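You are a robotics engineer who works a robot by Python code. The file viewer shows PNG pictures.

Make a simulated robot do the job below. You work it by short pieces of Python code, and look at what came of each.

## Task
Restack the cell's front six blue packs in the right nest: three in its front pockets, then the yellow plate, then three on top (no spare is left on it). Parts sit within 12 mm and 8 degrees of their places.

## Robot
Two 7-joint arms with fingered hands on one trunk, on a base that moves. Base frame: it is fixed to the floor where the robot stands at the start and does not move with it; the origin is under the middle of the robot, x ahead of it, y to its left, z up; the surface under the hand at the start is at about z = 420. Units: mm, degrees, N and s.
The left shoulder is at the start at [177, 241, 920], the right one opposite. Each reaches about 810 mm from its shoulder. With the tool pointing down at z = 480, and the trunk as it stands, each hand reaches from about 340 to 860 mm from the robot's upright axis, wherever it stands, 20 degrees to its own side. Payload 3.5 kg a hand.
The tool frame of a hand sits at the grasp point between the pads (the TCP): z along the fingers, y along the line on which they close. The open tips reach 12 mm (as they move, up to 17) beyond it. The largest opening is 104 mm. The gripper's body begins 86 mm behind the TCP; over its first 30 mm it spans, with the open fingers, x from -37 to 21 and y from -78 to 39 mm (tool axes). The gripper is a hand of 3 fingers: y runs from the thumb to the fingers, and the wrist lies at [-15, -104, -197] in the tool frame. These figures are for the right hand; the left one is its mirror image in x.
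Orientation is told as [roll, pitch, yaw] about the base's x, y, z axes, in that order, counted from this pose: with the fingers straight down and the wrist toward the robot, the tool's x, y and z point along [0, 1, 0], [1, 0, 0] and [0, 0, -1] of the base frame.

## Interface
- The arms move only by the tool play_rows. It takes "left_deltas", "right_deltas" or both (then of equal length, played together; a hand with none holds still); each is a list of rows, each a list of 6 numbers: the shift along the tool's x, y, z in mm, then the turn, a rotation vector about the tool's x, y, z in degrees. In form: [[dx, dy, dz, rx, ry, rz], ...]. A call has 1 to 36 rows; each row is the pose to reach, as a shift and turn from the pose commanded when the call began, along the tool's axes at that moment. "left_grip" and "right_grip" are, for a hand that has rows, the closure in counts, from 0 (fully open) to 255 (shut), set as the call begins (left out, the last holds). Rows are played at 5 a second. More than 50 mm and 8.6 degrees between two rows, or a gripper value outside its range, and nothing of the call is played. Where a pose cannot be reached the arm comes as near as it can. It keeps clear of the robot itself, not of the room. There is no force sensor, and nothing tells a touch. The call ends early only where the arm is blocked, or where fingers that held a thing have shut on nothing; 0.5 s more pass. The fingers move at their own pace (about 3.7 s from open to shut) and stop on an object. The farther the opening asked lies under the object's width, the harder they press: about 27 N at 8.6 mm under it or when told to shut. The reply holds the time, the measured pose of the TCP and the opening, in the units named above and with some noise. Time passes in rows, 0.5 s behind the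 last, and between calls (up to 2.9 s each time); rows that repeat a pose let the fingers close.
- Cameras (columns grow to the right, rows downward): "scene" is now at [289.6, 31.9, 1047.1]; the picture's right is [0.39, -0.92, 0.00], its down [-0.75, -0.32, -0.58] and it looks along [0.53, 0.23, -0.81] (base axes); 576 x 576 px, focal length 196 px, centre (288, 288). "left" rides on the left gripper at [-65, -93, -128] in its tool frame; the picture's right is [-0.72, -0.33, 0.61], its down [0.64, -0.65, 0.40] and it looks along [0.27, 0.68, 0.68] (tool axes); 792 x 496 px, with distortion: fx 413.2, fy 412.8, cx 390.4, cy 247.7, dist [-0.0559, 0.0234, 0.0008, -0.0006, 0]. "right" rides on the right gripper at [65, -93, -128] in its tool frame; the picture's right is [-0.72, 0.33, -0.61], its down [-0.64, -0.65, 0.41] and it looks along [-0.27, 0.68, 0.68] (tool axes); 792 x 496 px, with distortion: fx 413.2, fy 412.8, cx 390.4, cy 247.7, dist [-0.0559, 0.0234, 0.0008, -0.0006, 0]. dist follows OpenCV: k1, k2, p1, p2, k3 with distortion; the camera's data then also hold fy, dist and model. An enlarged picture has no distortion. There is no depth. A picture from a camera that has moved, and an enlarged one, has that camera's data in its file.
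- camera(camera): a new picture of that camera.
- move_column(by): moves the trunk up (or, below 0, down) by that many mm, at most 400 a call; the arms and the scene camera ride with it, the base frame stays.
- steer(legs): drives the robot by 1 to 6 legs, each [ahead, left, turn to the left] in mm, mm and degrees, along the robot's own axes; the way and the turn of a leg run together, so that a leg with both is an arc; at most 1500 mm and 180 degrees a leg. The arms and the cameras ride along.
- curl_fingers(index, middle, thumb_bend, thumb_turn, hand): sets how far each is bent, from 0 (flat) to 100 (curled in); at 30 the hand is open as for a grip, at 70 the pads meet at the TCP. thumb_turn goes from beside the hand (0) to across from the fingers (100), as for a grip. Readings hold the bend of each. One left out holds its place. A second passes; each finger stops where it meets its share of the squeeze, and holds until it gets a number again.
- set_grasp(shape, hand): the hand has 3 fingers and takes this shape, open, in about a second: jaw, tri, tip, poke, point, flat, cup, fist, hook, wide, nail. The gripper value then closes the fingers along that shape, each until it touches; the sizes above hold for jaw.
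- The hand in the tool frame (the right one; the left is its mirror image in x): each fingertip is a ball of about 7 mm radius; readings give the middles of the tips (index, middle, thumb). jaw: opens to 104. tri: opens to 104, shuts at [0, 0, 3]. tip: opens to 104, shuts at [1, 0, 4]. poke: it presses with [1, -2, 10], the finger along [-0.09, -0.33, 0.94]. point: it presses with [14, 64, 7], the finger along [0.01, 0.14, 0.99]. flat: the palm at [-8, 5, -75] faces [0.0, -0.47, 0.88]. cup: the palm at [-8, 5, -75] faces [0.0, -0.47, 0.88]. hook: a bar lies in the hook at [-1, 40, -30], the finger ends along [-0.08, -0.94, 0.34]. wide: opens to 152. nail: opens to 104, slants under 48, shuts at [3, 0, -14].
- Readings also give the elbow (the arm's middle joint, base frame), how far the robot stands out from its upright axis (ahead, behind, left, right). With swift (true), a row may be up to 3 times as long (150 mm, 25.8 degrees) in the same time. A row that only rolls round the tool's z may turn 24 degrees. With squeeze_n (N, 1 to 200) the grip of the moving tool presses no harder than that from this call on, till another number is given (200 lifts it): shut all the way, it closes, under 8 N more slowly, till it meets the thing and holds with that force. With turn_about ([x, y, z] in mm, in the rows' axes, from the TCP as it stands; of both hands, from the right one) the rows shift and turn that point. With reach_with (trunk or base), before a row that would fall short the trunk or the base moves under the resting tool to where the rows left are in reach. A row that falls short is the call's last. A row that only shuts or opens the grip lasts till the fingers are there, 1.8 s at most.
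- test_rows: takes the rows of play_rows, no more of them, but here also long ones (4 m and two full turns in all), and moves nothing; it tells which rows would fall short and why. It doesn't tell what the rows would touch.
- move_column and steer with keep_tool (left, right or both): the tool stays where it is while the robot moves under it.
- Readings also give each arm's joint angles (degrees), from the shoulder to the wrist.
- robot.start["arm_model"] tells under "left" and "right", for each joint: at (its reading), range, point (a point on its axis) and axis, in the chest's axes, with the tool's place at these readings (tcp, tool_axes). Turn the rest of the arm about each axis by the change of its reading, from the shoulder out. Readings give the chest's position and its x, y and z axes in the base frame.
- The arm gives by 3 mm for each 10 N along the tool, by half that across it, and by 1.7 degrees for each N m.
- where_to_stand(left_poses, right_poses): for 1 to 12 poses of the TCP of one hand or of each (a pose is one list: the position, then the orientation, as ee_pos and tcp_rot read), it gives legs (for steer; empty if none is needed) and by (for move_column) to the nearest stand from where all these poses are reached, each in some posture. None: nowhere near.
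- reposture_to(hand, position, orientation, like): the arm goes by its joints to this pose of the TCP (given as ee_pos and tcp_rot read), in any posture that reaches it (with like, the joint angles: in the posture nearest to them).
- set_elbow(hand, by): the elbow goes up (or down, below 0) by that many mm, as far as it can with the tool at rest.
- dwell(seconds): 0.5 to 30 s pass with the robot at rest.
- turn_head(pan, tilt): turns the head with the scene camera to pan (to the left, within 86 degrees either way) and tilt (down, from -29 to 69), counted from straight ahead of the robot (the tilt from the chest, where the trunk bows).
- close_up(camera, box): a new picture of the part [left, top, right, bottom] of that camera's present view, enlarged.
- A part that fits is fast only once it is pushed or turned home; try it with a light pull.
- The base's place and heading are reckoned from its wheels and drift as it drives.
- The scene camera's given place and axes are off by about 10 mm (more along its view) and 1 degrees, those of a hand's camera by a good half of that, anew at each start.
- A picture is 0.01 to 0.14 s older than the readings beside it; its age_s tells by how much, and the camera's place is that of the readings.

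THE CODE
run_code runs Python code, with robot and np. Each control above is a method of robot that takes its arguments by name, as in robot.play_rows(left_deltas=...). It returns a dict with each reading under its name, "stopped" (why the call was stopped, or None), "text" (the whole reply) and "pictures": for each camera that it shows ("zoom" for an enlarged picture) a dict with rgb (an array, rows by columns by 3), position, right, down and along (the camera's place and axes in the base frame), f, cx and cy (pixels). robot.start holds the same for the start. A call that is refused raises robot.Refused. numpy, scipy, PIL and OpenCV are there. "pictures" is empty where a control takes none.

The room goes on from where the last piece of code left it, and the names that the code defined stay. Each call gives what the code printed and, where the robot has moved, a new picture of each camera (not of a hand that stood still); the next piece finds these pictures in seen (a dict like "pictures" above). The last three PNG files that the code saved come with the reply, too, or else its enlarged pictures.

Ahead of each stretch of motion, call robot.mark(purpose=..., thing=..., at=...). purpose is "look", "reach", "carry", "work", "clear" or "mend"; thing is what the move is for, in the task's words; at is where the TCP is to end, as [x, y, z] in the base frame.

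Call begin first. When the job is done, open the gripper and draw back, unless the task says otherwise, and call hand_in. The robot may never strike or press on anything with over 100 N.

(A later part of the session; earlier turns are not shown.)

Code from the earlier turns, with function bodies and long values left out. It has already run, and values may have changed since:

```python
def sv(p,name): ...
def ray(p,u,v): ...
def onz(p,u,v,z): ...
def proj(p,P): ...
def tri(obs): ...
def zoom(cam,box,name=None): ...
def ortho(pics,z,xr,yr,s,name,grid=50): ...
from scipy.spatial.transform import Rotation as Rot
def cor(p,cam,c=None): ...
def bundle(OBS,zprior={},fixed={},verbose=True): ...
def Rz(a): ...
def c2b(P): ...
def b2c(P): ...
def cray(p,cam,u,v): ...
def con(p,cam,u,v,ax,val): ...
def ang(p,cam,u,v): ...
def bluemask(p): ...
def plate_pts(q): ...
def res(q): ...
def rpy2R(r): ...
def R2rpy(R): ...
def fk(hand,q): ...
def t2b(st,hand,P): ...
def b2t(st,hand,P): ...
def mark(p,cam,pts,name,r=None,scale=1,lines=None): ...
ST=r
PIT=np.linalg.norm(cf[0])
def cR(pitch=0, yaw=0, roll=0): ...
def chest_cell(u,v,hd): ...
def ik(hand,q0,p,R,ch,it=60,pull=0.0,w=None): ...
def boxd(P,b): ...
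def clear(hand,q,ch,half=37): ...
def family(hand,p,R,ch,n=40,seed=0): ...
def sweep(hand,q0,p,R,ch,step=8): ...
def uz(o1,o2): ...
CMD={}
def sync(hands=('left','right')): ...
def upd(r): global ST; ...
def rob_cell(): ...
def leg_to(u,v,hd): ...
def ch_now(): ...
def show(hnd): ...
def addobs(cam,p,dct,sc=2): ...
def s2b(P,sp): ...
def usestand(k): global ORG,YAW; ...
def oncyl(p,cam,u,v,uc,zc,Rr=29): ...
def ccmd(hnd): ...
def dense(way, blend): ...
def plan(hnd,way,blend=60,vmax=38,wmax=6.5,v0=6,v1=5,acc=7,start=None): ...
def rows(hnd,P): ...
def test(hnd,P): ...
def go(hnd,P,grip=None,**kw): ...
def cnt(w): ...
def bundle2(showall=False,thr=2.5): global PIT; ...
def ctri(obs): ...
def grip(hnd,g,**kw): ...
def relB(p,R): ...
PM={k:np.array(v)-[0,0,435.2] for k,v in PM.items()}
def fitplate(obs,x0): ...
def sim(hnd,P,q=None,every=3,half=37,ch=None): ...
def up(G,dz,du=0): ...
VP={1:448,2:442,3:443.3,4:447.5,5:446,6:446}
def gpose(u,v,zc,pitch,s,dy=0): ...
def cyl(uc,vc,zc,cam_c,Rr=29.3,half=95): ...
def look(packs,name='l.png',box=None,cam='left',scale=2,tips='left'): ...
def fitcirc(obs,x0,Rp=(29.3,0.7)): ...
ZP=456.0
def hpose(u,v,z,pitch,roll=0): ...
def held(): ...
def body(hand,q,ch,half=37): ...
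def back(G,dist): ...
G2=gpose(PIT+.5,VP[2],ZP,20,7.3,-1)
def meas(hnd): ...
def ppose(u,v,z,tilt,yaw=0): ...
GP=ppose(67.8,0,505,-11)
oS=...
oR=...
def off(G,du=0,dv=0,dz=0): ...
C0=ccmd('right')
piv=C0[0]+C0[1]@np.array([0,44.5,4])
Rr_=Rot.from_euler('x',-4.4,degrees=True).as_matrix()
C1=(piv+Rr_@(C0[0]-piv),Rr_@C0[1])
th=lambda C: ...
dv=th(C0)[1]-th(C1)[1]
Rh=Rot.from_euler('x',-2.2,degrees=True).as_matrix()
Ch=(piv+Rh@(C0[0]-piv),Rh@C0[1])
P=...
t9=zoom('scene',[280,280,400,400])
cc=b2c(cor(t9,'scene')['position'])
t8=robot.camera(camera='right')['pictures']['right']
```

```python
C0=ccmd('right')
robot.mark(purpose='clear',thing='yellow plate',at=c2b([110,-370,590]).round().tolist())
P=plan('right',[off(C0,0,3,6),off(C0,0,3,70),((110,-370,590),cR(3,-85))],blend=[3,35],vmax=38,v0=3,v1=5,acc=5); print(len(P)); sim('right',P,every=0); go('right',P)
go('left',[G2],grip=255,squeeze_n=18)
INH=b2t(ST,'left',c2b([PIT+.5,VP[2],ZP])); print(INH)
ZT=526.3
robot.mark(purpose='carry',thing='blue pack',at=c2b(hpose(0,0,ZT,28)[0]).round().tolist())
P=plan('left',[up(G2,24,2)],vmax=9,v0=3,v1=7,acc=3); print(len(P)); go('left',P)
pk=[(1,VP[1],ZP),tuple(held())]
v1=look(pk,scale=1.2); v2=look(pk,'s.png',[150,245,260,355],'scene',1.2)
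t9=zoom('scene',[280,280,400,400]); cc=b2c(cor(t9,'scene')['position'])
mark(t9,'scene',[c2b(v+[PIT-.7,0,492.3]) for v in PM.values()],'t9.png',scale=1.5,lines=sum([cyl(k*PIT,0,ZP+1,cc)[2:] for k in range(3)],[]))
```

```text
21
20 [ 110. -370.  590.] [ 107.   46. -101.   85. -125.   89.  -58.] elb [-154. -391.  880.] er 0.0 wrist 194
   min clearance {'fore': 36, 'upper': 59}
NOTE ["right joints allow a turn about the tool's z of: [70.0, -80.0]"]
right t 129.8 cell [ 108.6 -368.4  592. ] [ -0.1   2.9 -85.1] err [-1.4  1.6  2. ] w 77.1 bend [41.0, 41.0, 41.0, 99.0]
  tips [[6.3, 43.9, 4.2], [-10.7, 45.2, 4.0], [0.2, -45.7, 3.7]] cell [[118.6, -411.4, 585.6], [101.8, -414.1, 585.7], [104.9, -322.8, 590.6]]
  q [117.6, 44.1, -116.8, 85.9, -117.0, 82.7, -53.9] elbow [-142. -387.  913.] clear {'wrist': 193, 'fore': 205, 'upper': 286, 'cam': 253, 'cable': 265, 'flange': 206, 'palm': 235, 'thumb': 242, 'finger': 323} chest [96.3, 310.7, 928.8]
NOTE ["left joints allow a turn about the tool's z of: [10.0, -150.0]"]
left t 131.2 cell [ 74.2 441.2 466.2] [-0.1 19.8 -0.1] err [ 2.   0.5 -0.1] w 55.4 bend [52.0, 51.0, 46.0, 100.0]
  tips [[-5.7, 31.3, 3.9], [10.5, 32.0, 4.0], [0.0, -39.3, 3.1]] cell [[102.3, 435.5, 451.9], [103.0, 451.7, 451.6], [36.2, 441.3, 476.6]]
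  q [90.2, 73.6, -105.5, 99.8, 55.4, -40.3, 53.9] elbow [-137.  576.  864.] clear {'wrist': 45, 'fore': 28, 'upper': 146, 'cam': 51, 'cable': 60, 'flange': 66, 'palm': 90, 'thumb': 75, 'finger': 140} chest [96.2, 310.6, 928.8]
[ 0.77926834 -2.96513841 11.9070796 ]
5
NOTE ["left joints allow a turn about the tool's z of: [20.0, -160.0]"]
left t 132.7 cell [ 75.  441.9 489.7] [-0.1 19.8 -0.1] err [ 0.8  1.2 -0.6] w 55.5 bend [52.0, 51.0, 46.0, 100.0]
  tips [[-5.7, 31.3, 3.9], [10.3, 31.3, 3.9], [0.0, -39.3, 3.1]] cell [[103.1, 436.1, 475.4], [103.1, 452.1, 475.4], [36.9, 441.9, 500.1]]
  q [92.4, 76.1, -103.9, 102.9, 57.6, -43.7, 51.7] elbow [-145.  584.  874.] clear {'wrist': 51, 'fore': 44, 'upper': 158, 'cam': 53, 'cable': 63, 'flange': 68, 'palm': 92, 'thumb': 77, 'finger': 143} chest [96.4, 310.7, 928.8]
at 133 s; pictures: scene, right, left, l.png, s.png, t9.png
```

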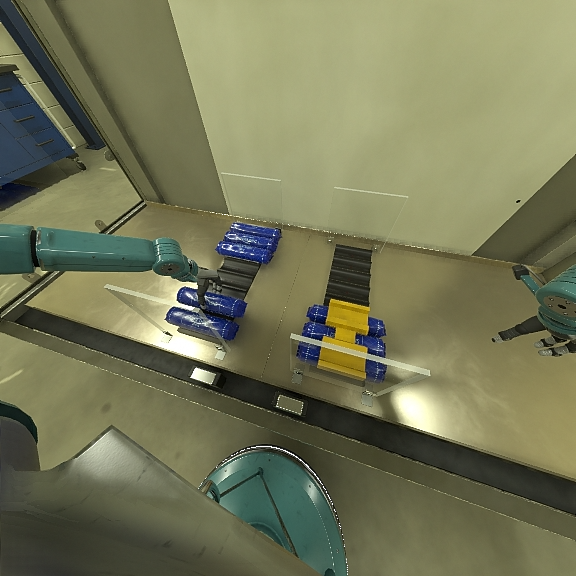

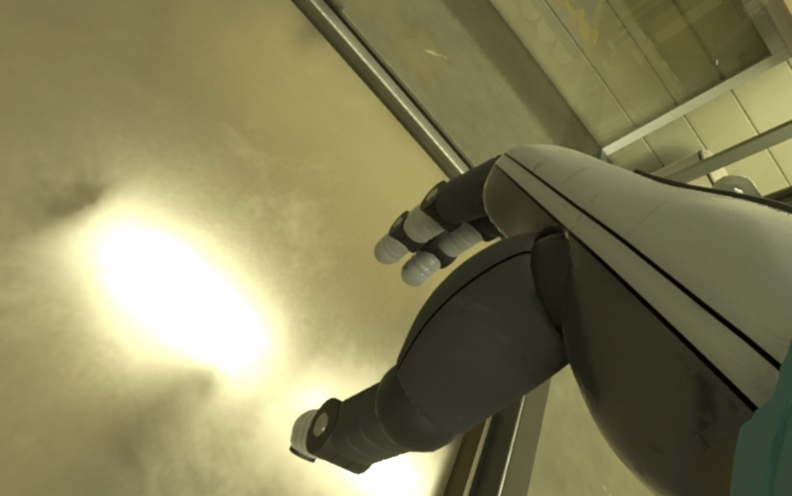

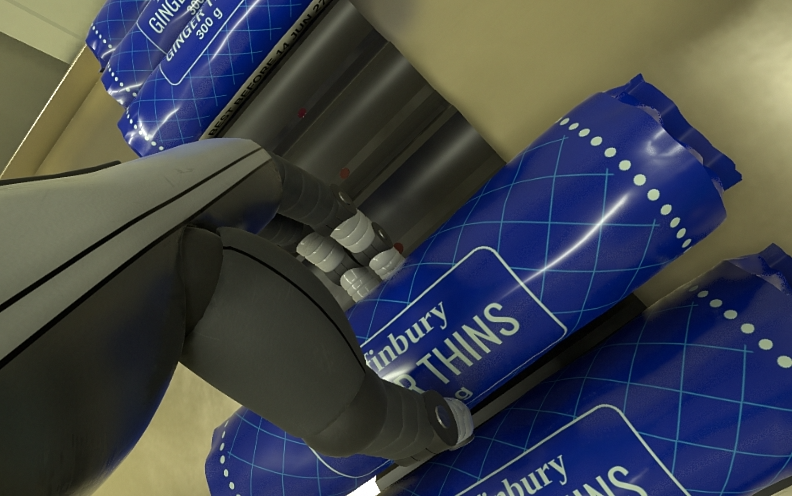

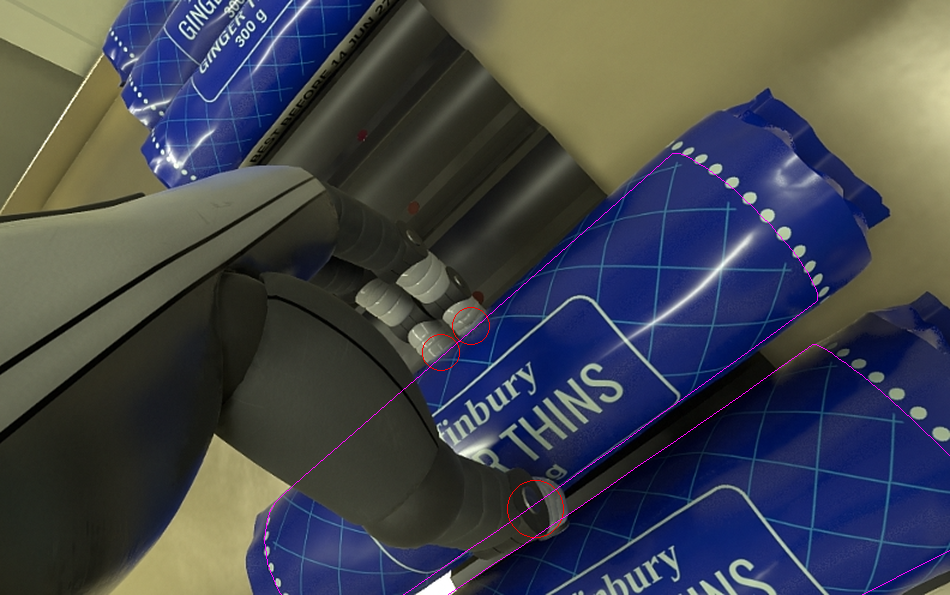

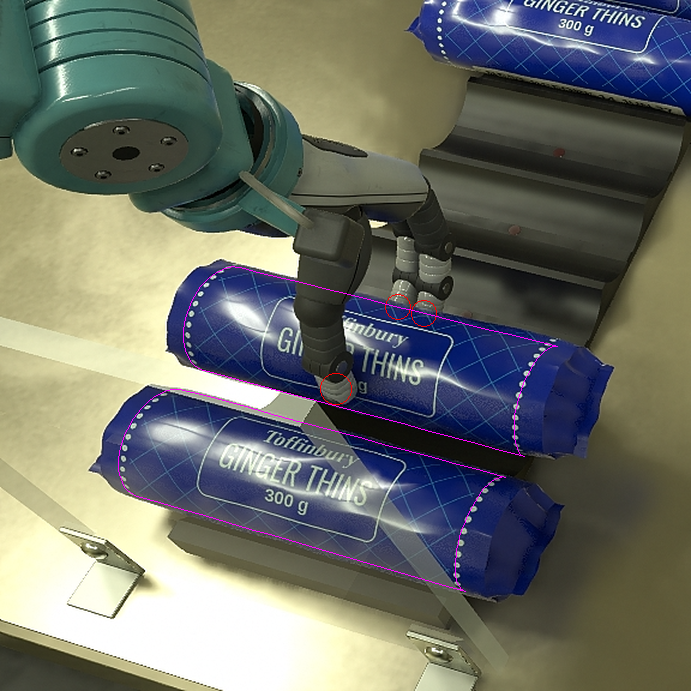

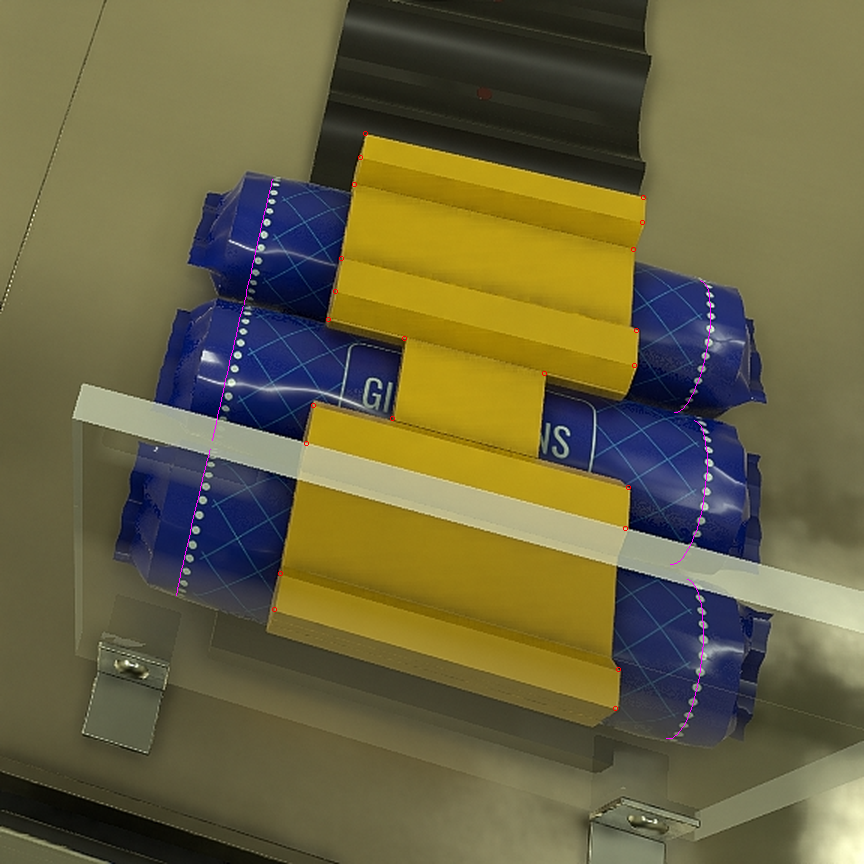

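```python
INH=np.array([.8,-3,11.5])
P=plan('left',[hpose(72,400,490,21),hpose(62,230,549,26),hpose(14,10,549,27),hpose(3,0.5,543,27)],blend=[20,45,8],vmax=32,v0=6,v1=3,acc=5); print(len(P)); q=sim('left',P,every=0,half=40)
sim('left',plan('left',[hpose(-.7,.5,ZT,27)],start=P[-1]),q,0,half=44)
print([(p+R@INH).round().tolist() for p,R in P])
go('left',P)
pk=[tuple(held())]; print(pk)
v1=look(pk,scale=1.5); v2=look(pk,'s.png',[275,275,415,415],'scene',2)
```

```text
22
21 [ 11.  -0. 552.] [ 98.   9. -96.  95.  61. -84.  98.] elb [ 11. 291. 820.] er 0.0 thumb 10
   min clearance {'wrist': 53, 'fore': 46, 'cam': 30, 'flange': 30, 'palm': 42, 'thumb': 10}
2 [  7.  -0. 535.] [ 96.   9. -98.  94.  59. -82.  98.] elb [  8. 290. 812.] er 0.0 thumb 3
   min clearance {'wrist': 50, 'cam': 16, 'cable': 58, 'flange': 21, 'palm': 38, 'thumb': 3}
[[68.0, 436.0, 482.0], [69.0, 426.0, 484.0], [71.0, 411.0, 488.0], [71.0, 392.0, 493.0], [70.0, 368.0, 501.0], [68.0, 339.0, 511.0], [67.0, 309.0, 522.0], [65.0, 279.0, 532.0], [63.0, 249.0, 541.0], [58.0, 218.0, 547.0], [52.0, 186.0, 549.0], [46.0, 155.0, 549.0], [39.0, 126.0, 549.0], [34.0, 100.0, 549.0], [29.0, 77.0, 549.0], [24.0, 56.0, 549.0], [20.0, 39.0, 549.0], [17.0, 24.0, 549.0], [14.0, 13.0, 549.0], [9.0, 6.0, 546.0], [5.0, 2.0, 544.0], [3.0, 0.0, 543.0]]
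NOTE ["left joints allow a turn about the tool's z of: [140.0, -80.0]"]
left t 137.8 cell [ 12.5   0.7 551.4] [ 0.  26.8  0.1] err [ 1.6  1.  -0.5] w 55.3 bend [52.0, 51.0, 47.0, 100.0]
  tips [[-5.7, 31.3, 3.9], [11.1, 32.0, 3.7], [0.0, -39.3, 3.1]] cell [[38.6, -5.0, 533.8], [39.3, 11.8, 533.7], [-24.0, 0.6, 566.4]]
  q [98.6, 9.1, -98.0, 94.7, 61.4, -82.4, 98.4] elbow [ 11. 289. 828.] clear {'wrist': 65, 'fore': 77, 'upper': 105, 'cam': 29, 'cable': 73, 'flange': 30, 'palm': 42, 'thumb': 15, 'finger': 76} chest [96.2, 310.7, 929.2]
[(np.float64(4.590897930496195), np.float64(1.4470633757470215), np.float64(542.4878957098689))]
at 138 s; pictures: scene, left, l.png, s.png
```

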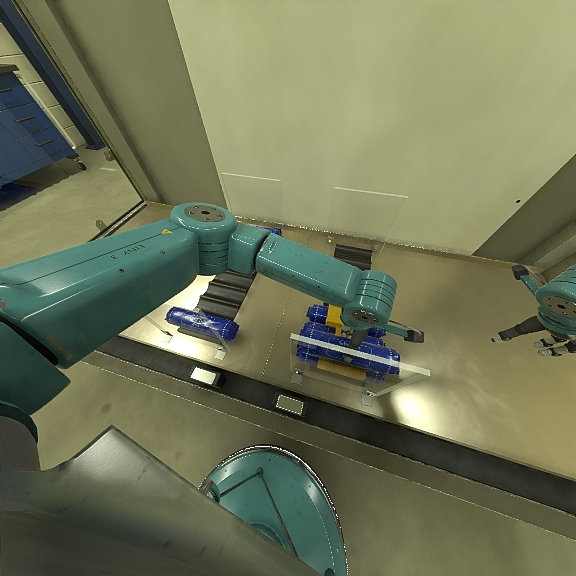

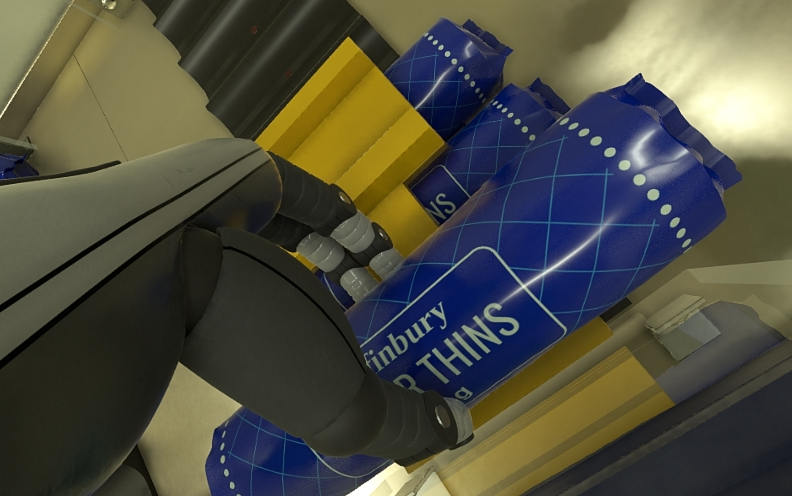

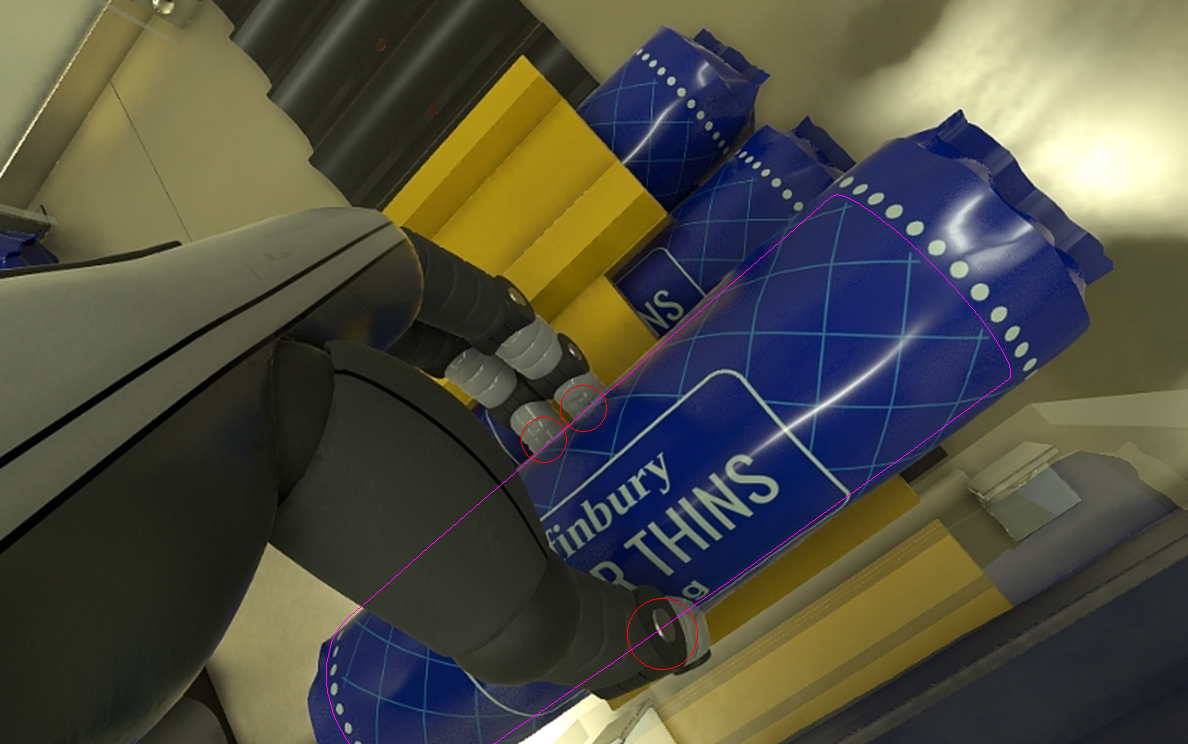

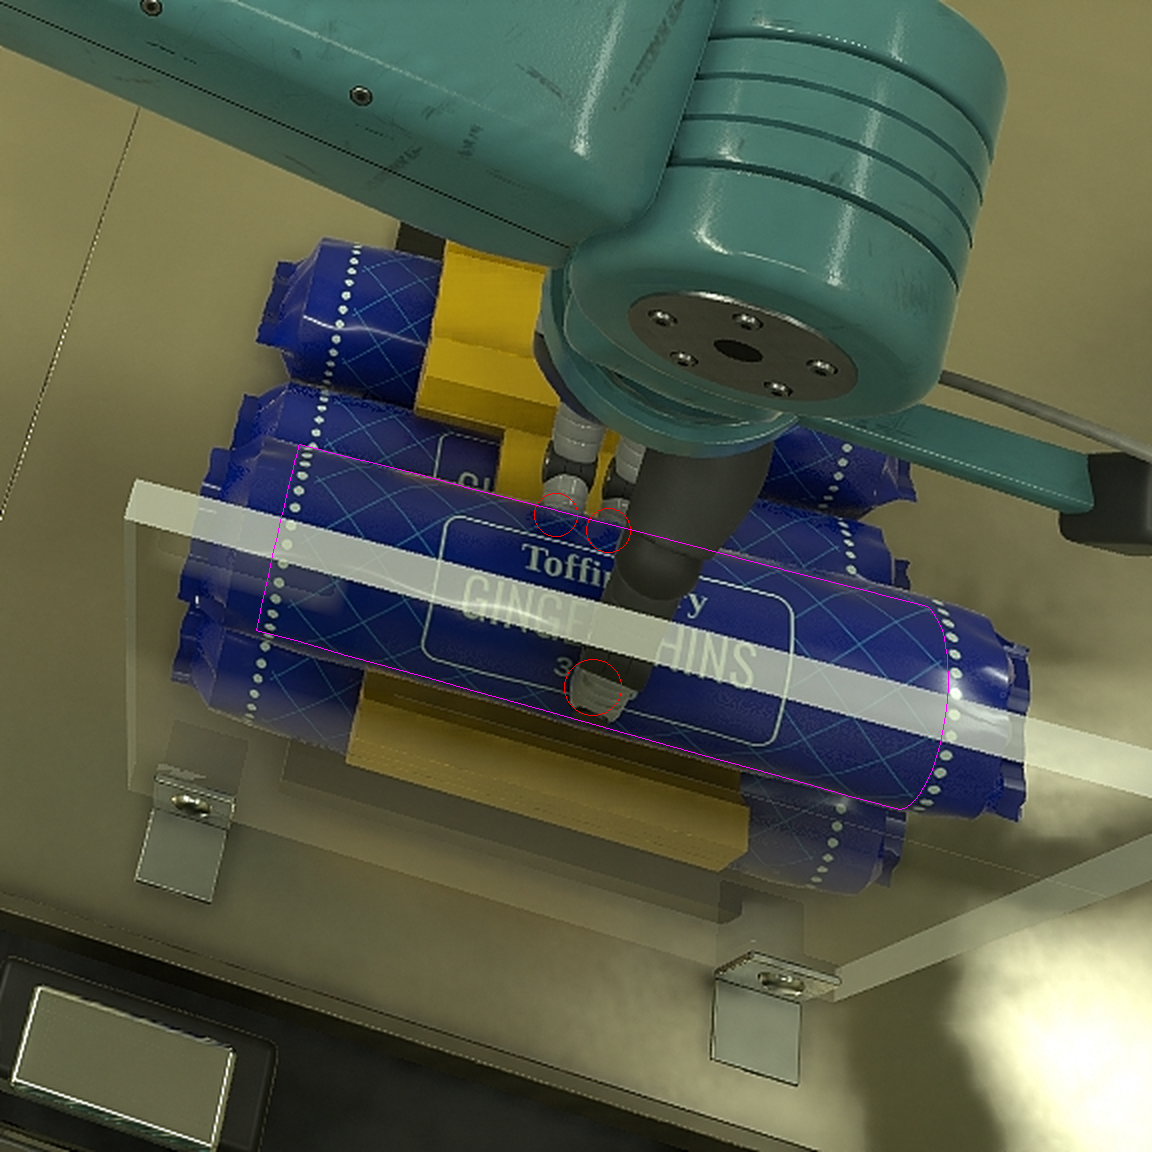

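```python
G=hpose(-1.2,2,527.5,27)
P=plan('left',[hpose(-.5,2,536,27),G],blend=4,vmax=6,v0=4,v1=2,acc=3); print(len(P)); go('left',P)
assert np.linalg.norm(np.array(ST['left_ee_pos'])-CMD['left'][0])<4.5
robot.mark(purpose='clear',thing='blue pack',at=c2b(G[0]+[26,0,55]).round().tolist())
go('left',[up(G,1,0)],grip=90)
pk=[(-.7,0,ZT)]
v1=look(pk,scale=1.2); v2=look(pk,'s.png',[275,275,415,415],'scene',1.5)
```

```text
5
NOTE ["left joints allow a turn about the tool's z of: [140.0, -80.0]"]
left t 139.0 cell [  7.5   1.6 534.7] [ 0.  26.8  0.1] err [ 0.8  0.4 -1.7] w 55.3 bend [52.0, 51.0, 47.0, 100.0]
  tips [[-5.7, 31.3, 3.9], [11.1, 32.0, 3.7], [0.0, -39.3, 3.1]] cell [[33.7, -4.1, 517.1], [34.4, 12.7, 517.0], [-29.0, 1.5, 549.7]]
  q [96.9, 9.0, -99.0, 94.1, 59.6, -81.4, 98.8] elbow [  7. 289. 817.] clear {'wrist': 50, 'fore': 63, 'upper': 96, 'cam': 15, 'cable': 58, 'flange': 21, 'palm': 38, 'thumb': 11, 'finger': 72} chest [96.2, 310.7, 929.2]
NOTE ["left joints allow a turn about the tool's z of: [140.0, -80.0]"]
left t 139.9 cell [  8.3  -0.1 537.2] [-0.1 26.8  0.1] err [ 1.6 -1.3 -0.2] w 60.2 bend [50.0, 50.0, 44.0, 99.0]
  tips [[-5.7, 33.2, 4.1], [10.8, 32.6, 4.1], [0.2, -42.5, 3.0]] cell [[36.1, -5.7, 518.6], [35.5, 10.8, 518.8], [-31.0, 0.0, 553.7]]
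  q [97.0, 8.8, -98.9, 94.0, 59.7, -81.4, 98.7] elbow [ 13. 289. 818.] clear {'wrist': 51, 'fore': 64, 'upper': 97, 'cam': 16, 'cable': 59, 'flange': 21, 'palm': 38, 'thumb': 9, 'finger': 75} chest [96.0, 310.7, 929.3]
at 141 s; pictures: scene, left, l.png, s.png
```

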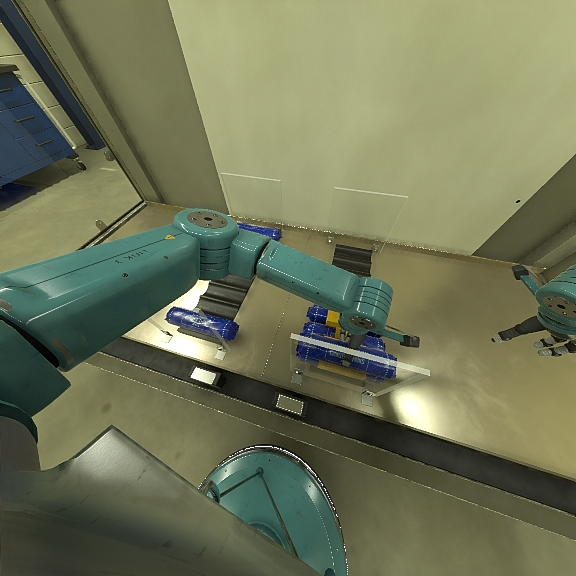

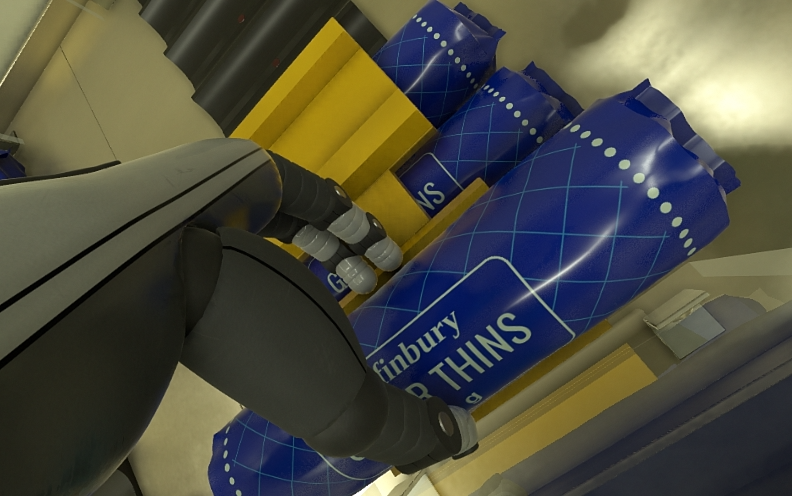

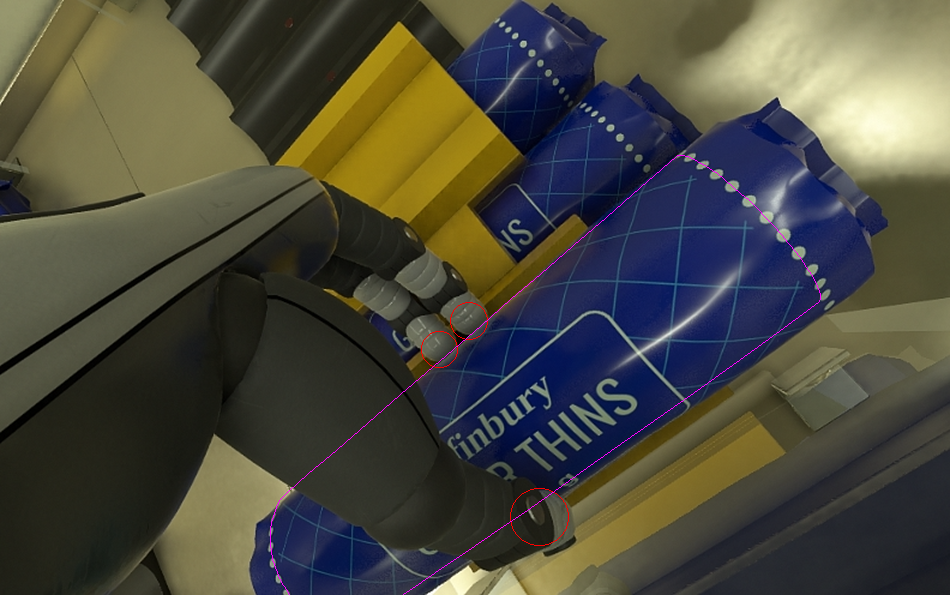

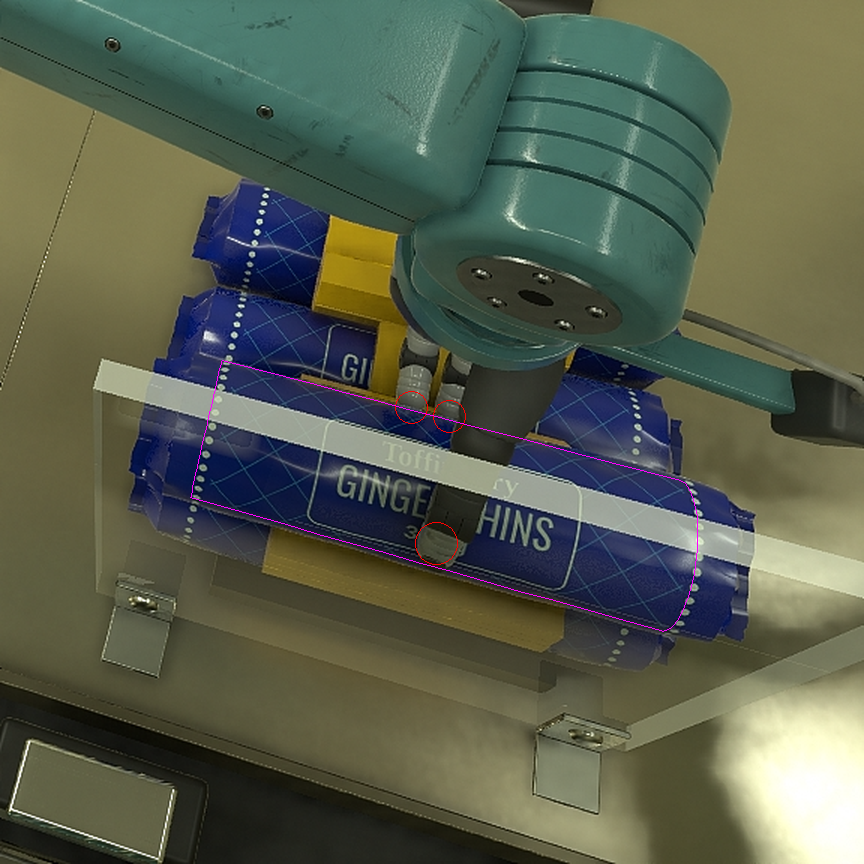

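```python
C0=ccmd('left'); VP[1]=447
for pitch,s_,dy in [(22,8.5,-21),(24,9.8,-21),(26,11,-20),(28,12,-1),(34,15,-1),(24,9.8,-12)]:
    G1=gpose(.5,VP[1],ZP,pitch,s_,dy)
    P=plan('left',[up(C0,55,26),up(G1,80,24),up(G1,30,4),G1],blend=[28,25,12],vmax=40,v0=4,v1=2,acc=5); print(pitch,s_,dy,len(P)); q=sim('left',P,every=0,half=38-dy)
    for o in sweep('left',q,*G1,ch_now(),step=14):
        if -147<o[0][2]<-95: print('    ',o)
```

```text
22 8.5 -21 25
24 [ 25. 446. 460.] [  90.   78. -110.  106.   50.  -40.   59.] elb [-158.  589.  873.] er 0.0 fore 1
   min clearance {'wrist': 4, 'fore': 1, 'cam': 9, 'cable': 20, 'flange': 24, 'palm': 39, 'thumb': -8}
     (array([ 115.,   74., -141.,  106.,   49.,  -34.,   67.]), array([-132.,  580.,  897.]), 7, 4, 6)
     (array([ 107.,   76., -131.,  106.,   50.,  -36.,   64.]), array([-142.,  584.,  888.]), 5, 4, 16)
     (array([  99.,   77., -120.,  106.,   50.,  -38.,   61.]), array([-151.,  587.,  880.]), 3, 4, 27)
     (array([  90.,   78., -110.,  106.,   50.,  -40.,   59.]), array([-158.,  589.,  873.]), 1, 4, 37)
     (array([ 81.,  79., -99., 106.,  51., -41.,  57.]), array([-164.,  591.,  866.]), 0, 4, 38)
24 9.8 -21 25
24 [ 25. 446. 460.] [  90.   77. -109.  105.   55.  -41.   55.] elb [-154.  587.  871.] er 0.0 thumb 6
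   min clearance {'wrist': 13, 'fore': 7, 'cam': 16, 'cable': 27, 'flange': 24, 'palm': 39, 'thumb': -8}
     (array([ 115.,   73., -140.,  105.,   54.,  -34.,   63.]), array([-127.,  577.,  897.]), 12, 13, 7)
     (array([ 107.,   75., -130.,  105.,   55.,  -37.,   60.]), array([-138.,  582.,  887.]), 10, 13, 17)
     (array([  99.,   76., -119.,  105.,   55.,  -39.,   57.]), array([-146.,  585.,  879.]), 8, 13, 28)
     (array([  90.,   77., -109.,  105.,   55.,  -41.,   55.]), array([-154.,  587.,  871.]), 7, 13, 38)
     (array([ 81.,  78., -99., 105.,  55., -43.,  53.]), array([-160.,  589.,  864.]), 5, 13, 39)
26 11 -20 25
24 [ 25. 446. 461.] [  90.   77. -108.  104.   59.  -43.   52.] elb [-150.  585.  870.] er 0.0 thumb 8
   min clearance {'wrist': 21, 'fore': 12, 'cam': 21, 'cable': 34, 'flange': 24, 'palm': 39, 'thumb': -8}
     (array([ 115.,   72., -140.,  104.,   59.,  -35.,   59.]), array([-123.,  575.,  897.]), 18, 20, 7)
     (array([ 107.,   74., -129.,  104.,   59.,  -38.,   56.]), array([-134.,  580.,  887.]), 16, 20, 18)
     (array([  99.,   76., -119.,  104.,   59.,  -41.,   54.]), array([-143.,  583.,  878.]), 14, 20, 28)
     (array([  90.,   77., -108.,  104.,   59.,  -43.,   52.]), array([-150.,  585.,  870.]), 12, 21, 39)
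     (array([ 81.,  77., -98., 104.,  58., -45.,  50.]), array([-157.,  587.,  863.]), 11, 21, 40)
28 12 -1 25
24 [  9. 446. 470.] [  91.   79. -108.  107.   60.  -45.   51.] elb [-159.  590.  876.] er 0.0 thumb 9
   min clearance {'wrist': 14, 'fore': 13, 'cam': 12, 'cable': 25, 'flange': 24, 'palm': 39, 'thumb': 9}
     (array([ 117.,   75., -139.,  107.,   61.,  -38.,   57.]), array([-135.,  582.,  900.]), 18, 13, 8)
     (array([ 109.,   77., -129.,  107.,   61.,  -41.,   54.]), array([-145.,  586.,  890.]), 16, 13, 18)
     (array([ 100.,   78., -119.,  107.,   61.,  -43.,   52.]), array([-152.,  588.,  883.]), 14, 13, 28)
     (array([  91.,   79., -108.,  107.,   60.,  -45.,   51.]), array([-159.,  590.,  876.]), 13, 14, 37)
     (array([ 82.,  79., -98., 107.,  60., -47.,  50.]), array([-164.,  591.,  869.]), 12, 14, 37)
34 15 -1 25
24 [ 12. 446. 471.] [  90.   76. -105.  102.   70.  -50.   43.] elb [-145.  583.  869.] er 0.0 thumb 14
   min clearance {'wrist': 40, 'fore': 29, 'cam': 21, 'cable': 50, 'flange': 24, 'palm': 39, 'thumb': 9}
     (array([ 116.,   71., -137.,  102.,   74.,  -42.,   47.]), array([-118.,  572.,  898.]), 36, 40, 10)
     (array([ 108.,   73., -126.,  102.,   73.,  -45.,   45.]), array([-129.,  577.,  887.]), 34, 40, 21)
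     (array([  99.,   75., -116.,  102.,   71.,  -48.,   44.]), array([-137.,  580.,  878.]), 32, 40, 31)
     (array([  90.,   76., -105.,  102.,   70.,  -50.,   43.]), array([-145.,  583.,  869.]), 29, 40, 42)
24 9.8 -12 25
24 [ 17. 446. 464.] [  90.   79. -109.  107.   54.  -42.   56.] elb [-160.  590.  875.] er 0.0 fore 5
   min clearance {'wrist': 5, 'fore': 5, 'cam': 8, 'cable': 19, 'flange': 21, 'palm': 39, 'thumb': -1}
     (array([ 116.,   74., -141.,  107.,   53.,  -35.,   64.]), array([-135.,  582.,  898.]), 10, 5, 6)
     (array([ 108.,   77., -130.,  107.,   53.,  -38.,   60.]), array([-145.,  586.,  889.]), 8, 5, 17)
     (array([  99.,   78., -120.,  107.,   54.,  -40.,   58.]), array([-153.,  588.,  881.]), 6, 5, 27)
     (array([  90.,   79., -109.,  107.,   54.,  -42.,   56.]), array([-160.,  590.,  875.]), 5, 5, 37)
     (array([ 81.,  79., -99., 107.,  54., -43.,  54.]), array([-166.,  592.,  869.]), 3, 5, 37)
at 141 s; pictures: none, as the robot has not moved
```

```python
G1=gpose(.5,VP[1],ZP,30,13.3,-2)
P=plan('left',[up(C0,55,26),up(G1,80,26),up(G1,30,8),G1],blend=[28,25,12],vmax=40,v0=4,v1=2,acc=5); print(len(P)); q=sim('left',P,every=0,half=44)
G1b=off(G1,0,-117,-2); q=sim('left',plan('left',[G1b],start=G1),q,0,half=39)
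sim('left',plan('left',[back(G1b,-8)],start=G1b),q,0,half=43)
robot.mark(purpose='reach',thing='blue pack',at=c2b(G1[0]).round().tolist())
go('left',P,grip=98)
pk=[(.5,VP[1],ZP)]
v1=look(pk,scale=1.2); v2=look(pk,'s.png',[95,225,245,375],'scene',2)
t9=zoom('scene',[280,280,415,415]); cc=b2c(cor(t9,'scene')['position'])
mark(t9,'scene',[c2b(v+[PIT-.7,0,492.3]) for v in PM.values()],'t9.png',scale=1.5,lines=cyl(-.7,0,ZT,cc))
```

```text
25
24 [ 11. 446. 470.] [  91.   78. -107.  105.   64.  -47.   48.] elb [-154.  587.  873.] er 0.0 thumb 8
   min clearance {'wrist': 23, 'fore': 19, 'cam': 20, 'cable': 34, 'flange': 24, 'palm': 39, 'thumb': 4}
8 [ 11. 329. 468.] [  90.   63. -106.  112.   54.  -57.   70.] elb [-98. 548. 843.] er 0.0 thumb 12
   min clearance {'wrist': 22, 'fore': 19, 'cam': 20, 'cable': 34, 'flange': 32, 'palm': 47, 'thumb': 12}
1 [  7. 329. 461.] [  89.   63. -106.  111.   53.  -56.   71.] elb [-98. 547. 840.] er 0.0 thumb 4
   min clearance {'wrist': 17, 'fore': 14, 'cam': 58, 'flange': 28, 'palm': 43, 'thumb': 4}
NOTE ["left joints allow a turn about the tool's z of: [120.0, -160.0]"]
left t 147.2 cell [ 12.6 446.9 470.1] [-0.3 30.1 -0.2] err [1.8 1.2 0.1] w 63.8 bend [46.0, 45.0, 45.0, 99.0]
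  tips [[-6.1, 39.4, 3.9], [11.5, 38.4, 4.3], [0.5, -41.0, 3.1]] cell [[44.8, 440.6, 447.0], [43.7, 458.2, 447.1], [-24.4, 447.5, 488.0]]
  q [91.8, 77.4, -108.3, 104.6, 64.5, -46.2, 47.5] elbow [-151.  587.  874.] clear {'wrist': 25, 'fore': 19, 'upper': 161, 'cam': 21, 'cable': 36, 'flange': 33, 'palm': 49, 'thumb': 13, 'finger': 80} chest [96.4, 310.6, 928.6]
at 147 s; pictures: scene, left, l.png, s.png, t9.png
```

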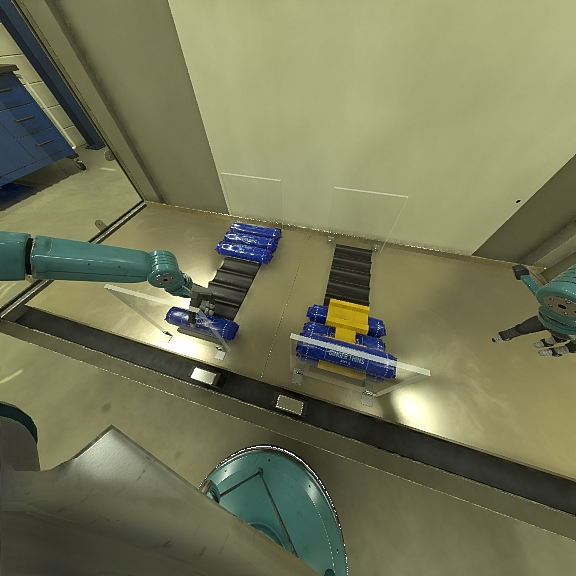

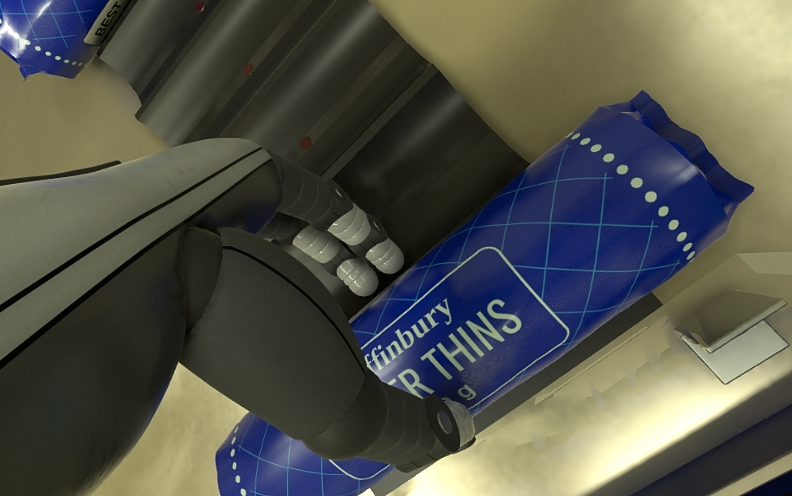

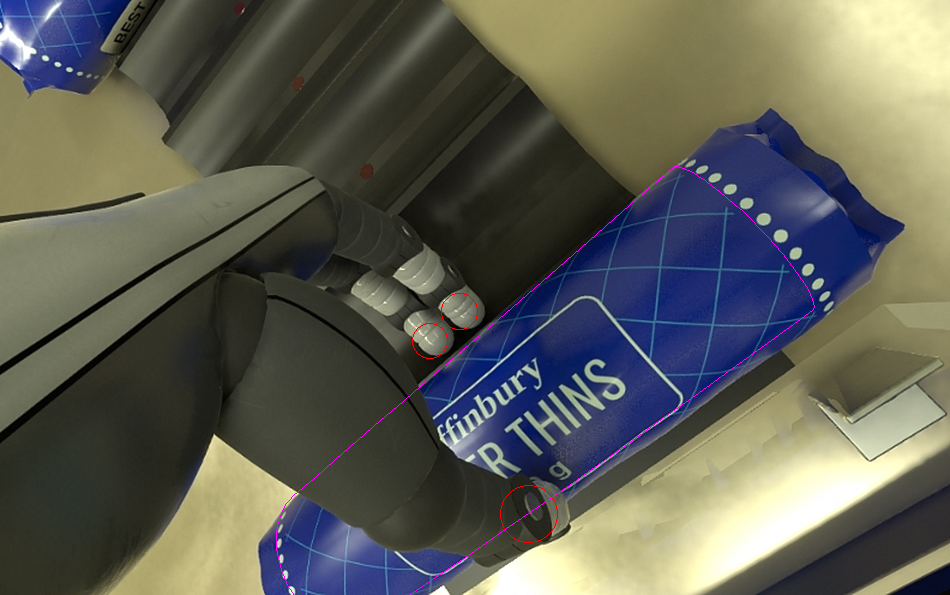

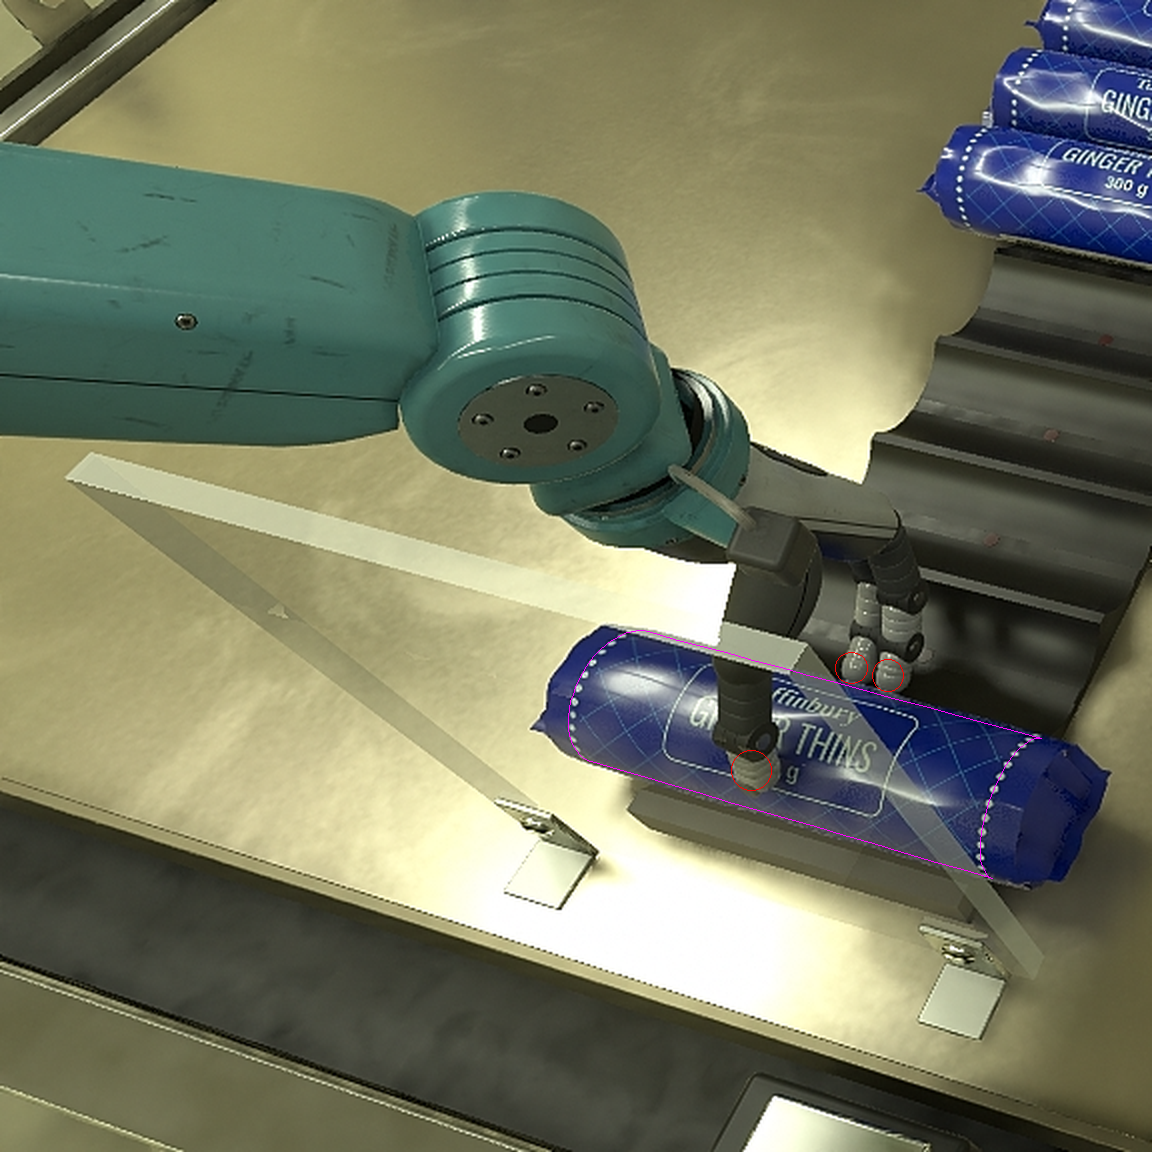

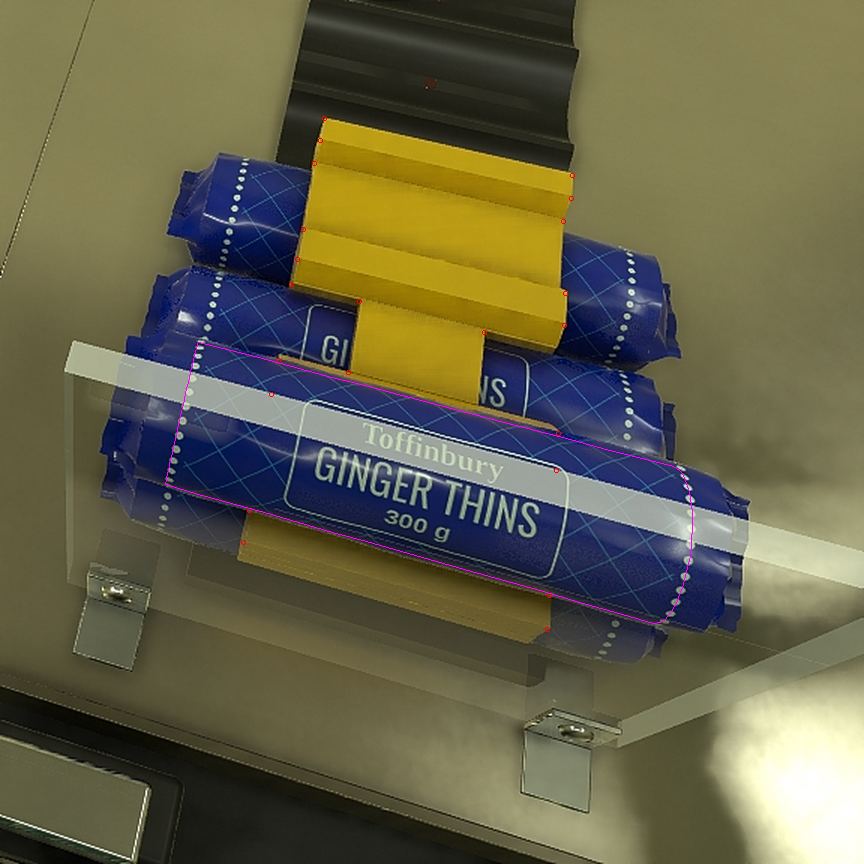

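```python
go('left',[off(G1,-.5,0,.8)],grip=255,squeeze_n=12)
G1b=off(G1,-.5,-119,-1.5)
robot.mark(purpose='work',thing='blue pack',at=c2b(G1b[0]).round().tolist())
P=plan('left',[off(G1,-.5,-85,.8),G1b],blend=10,vmax=16,v0=3,v1=3,acc=3); print(len(P)); go('left',P)
pk=[(.5,VP[1]-119,ZP-1.5)]
v1=look(pk,scale=1.5); v2=look(pk,'s.png',[140,235,290,385],'scene',2)
```

```text
NOTE ["left joints allow a turn about the tool's z of: [120.0, -170.0]"]
left t 148.8 cell [ 12.4 447.2 471.3] [-0.3 30.2 -0.3] err [2.  1.5 0.5] w 49.3 bend [53.0, 53.0, 49.0, 100.0]
  tips [[-5.7, 29.0, 3.9], [11.8, 28.6, 4.2], [0.3, -37.2, 2.5]] cell [[35.5, 441.4, 453.4], [35.0, 458.9, 453.2], [-21.0, 447.6, 487.9]]
  q [91.9, 77.7, -108.2, 104.9, 64.6, -46.5, 47.3] elbow [-154.  590.  876.] clear {'wrist': 24, 'fore': 20, 'upper': 163, 'cam': 20, 'cable': 35, 'flange': 33, 'palm': 48, 'thumb': 18, 'finger': 73} chest [96.2, 310.6, 928.6]
14
NOTE ["left joints allow a turn about the tool's z of: [190.0, -140.0]"]
left t 152.1 cell [ 11.4 328.  468.5] [-0.2 30.  -0.2] err [1.  1.3 0. ] w 49.3 bend [54.0, 54.0, 50.0, 100.0]
  tips [[-5.9, 27.9, 3.3], [11.4, 27.6, 4.6], [0.6, -38.1, 2.7]] cell [[33.9, 322.0, 451.7], [33.0, 339.3, 450.7], [-23.0, 328.6, 485.2]]
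  q [90.7, 63.1, -106.3, 111.4, 54.2, -56.8, 70.2] elbow [-94. 547. 843.] clear {'wrist': 23, 'fore': 22, 'upper': 114, 'cam': 61, 'cable': 74, 'flange': 32, 'palm': 48, 'thumb': 18, 'finger': 73} chest [95.2, 310.2, 929.7]
at 152 s; pictures: scene, left, l.png, s.png
```

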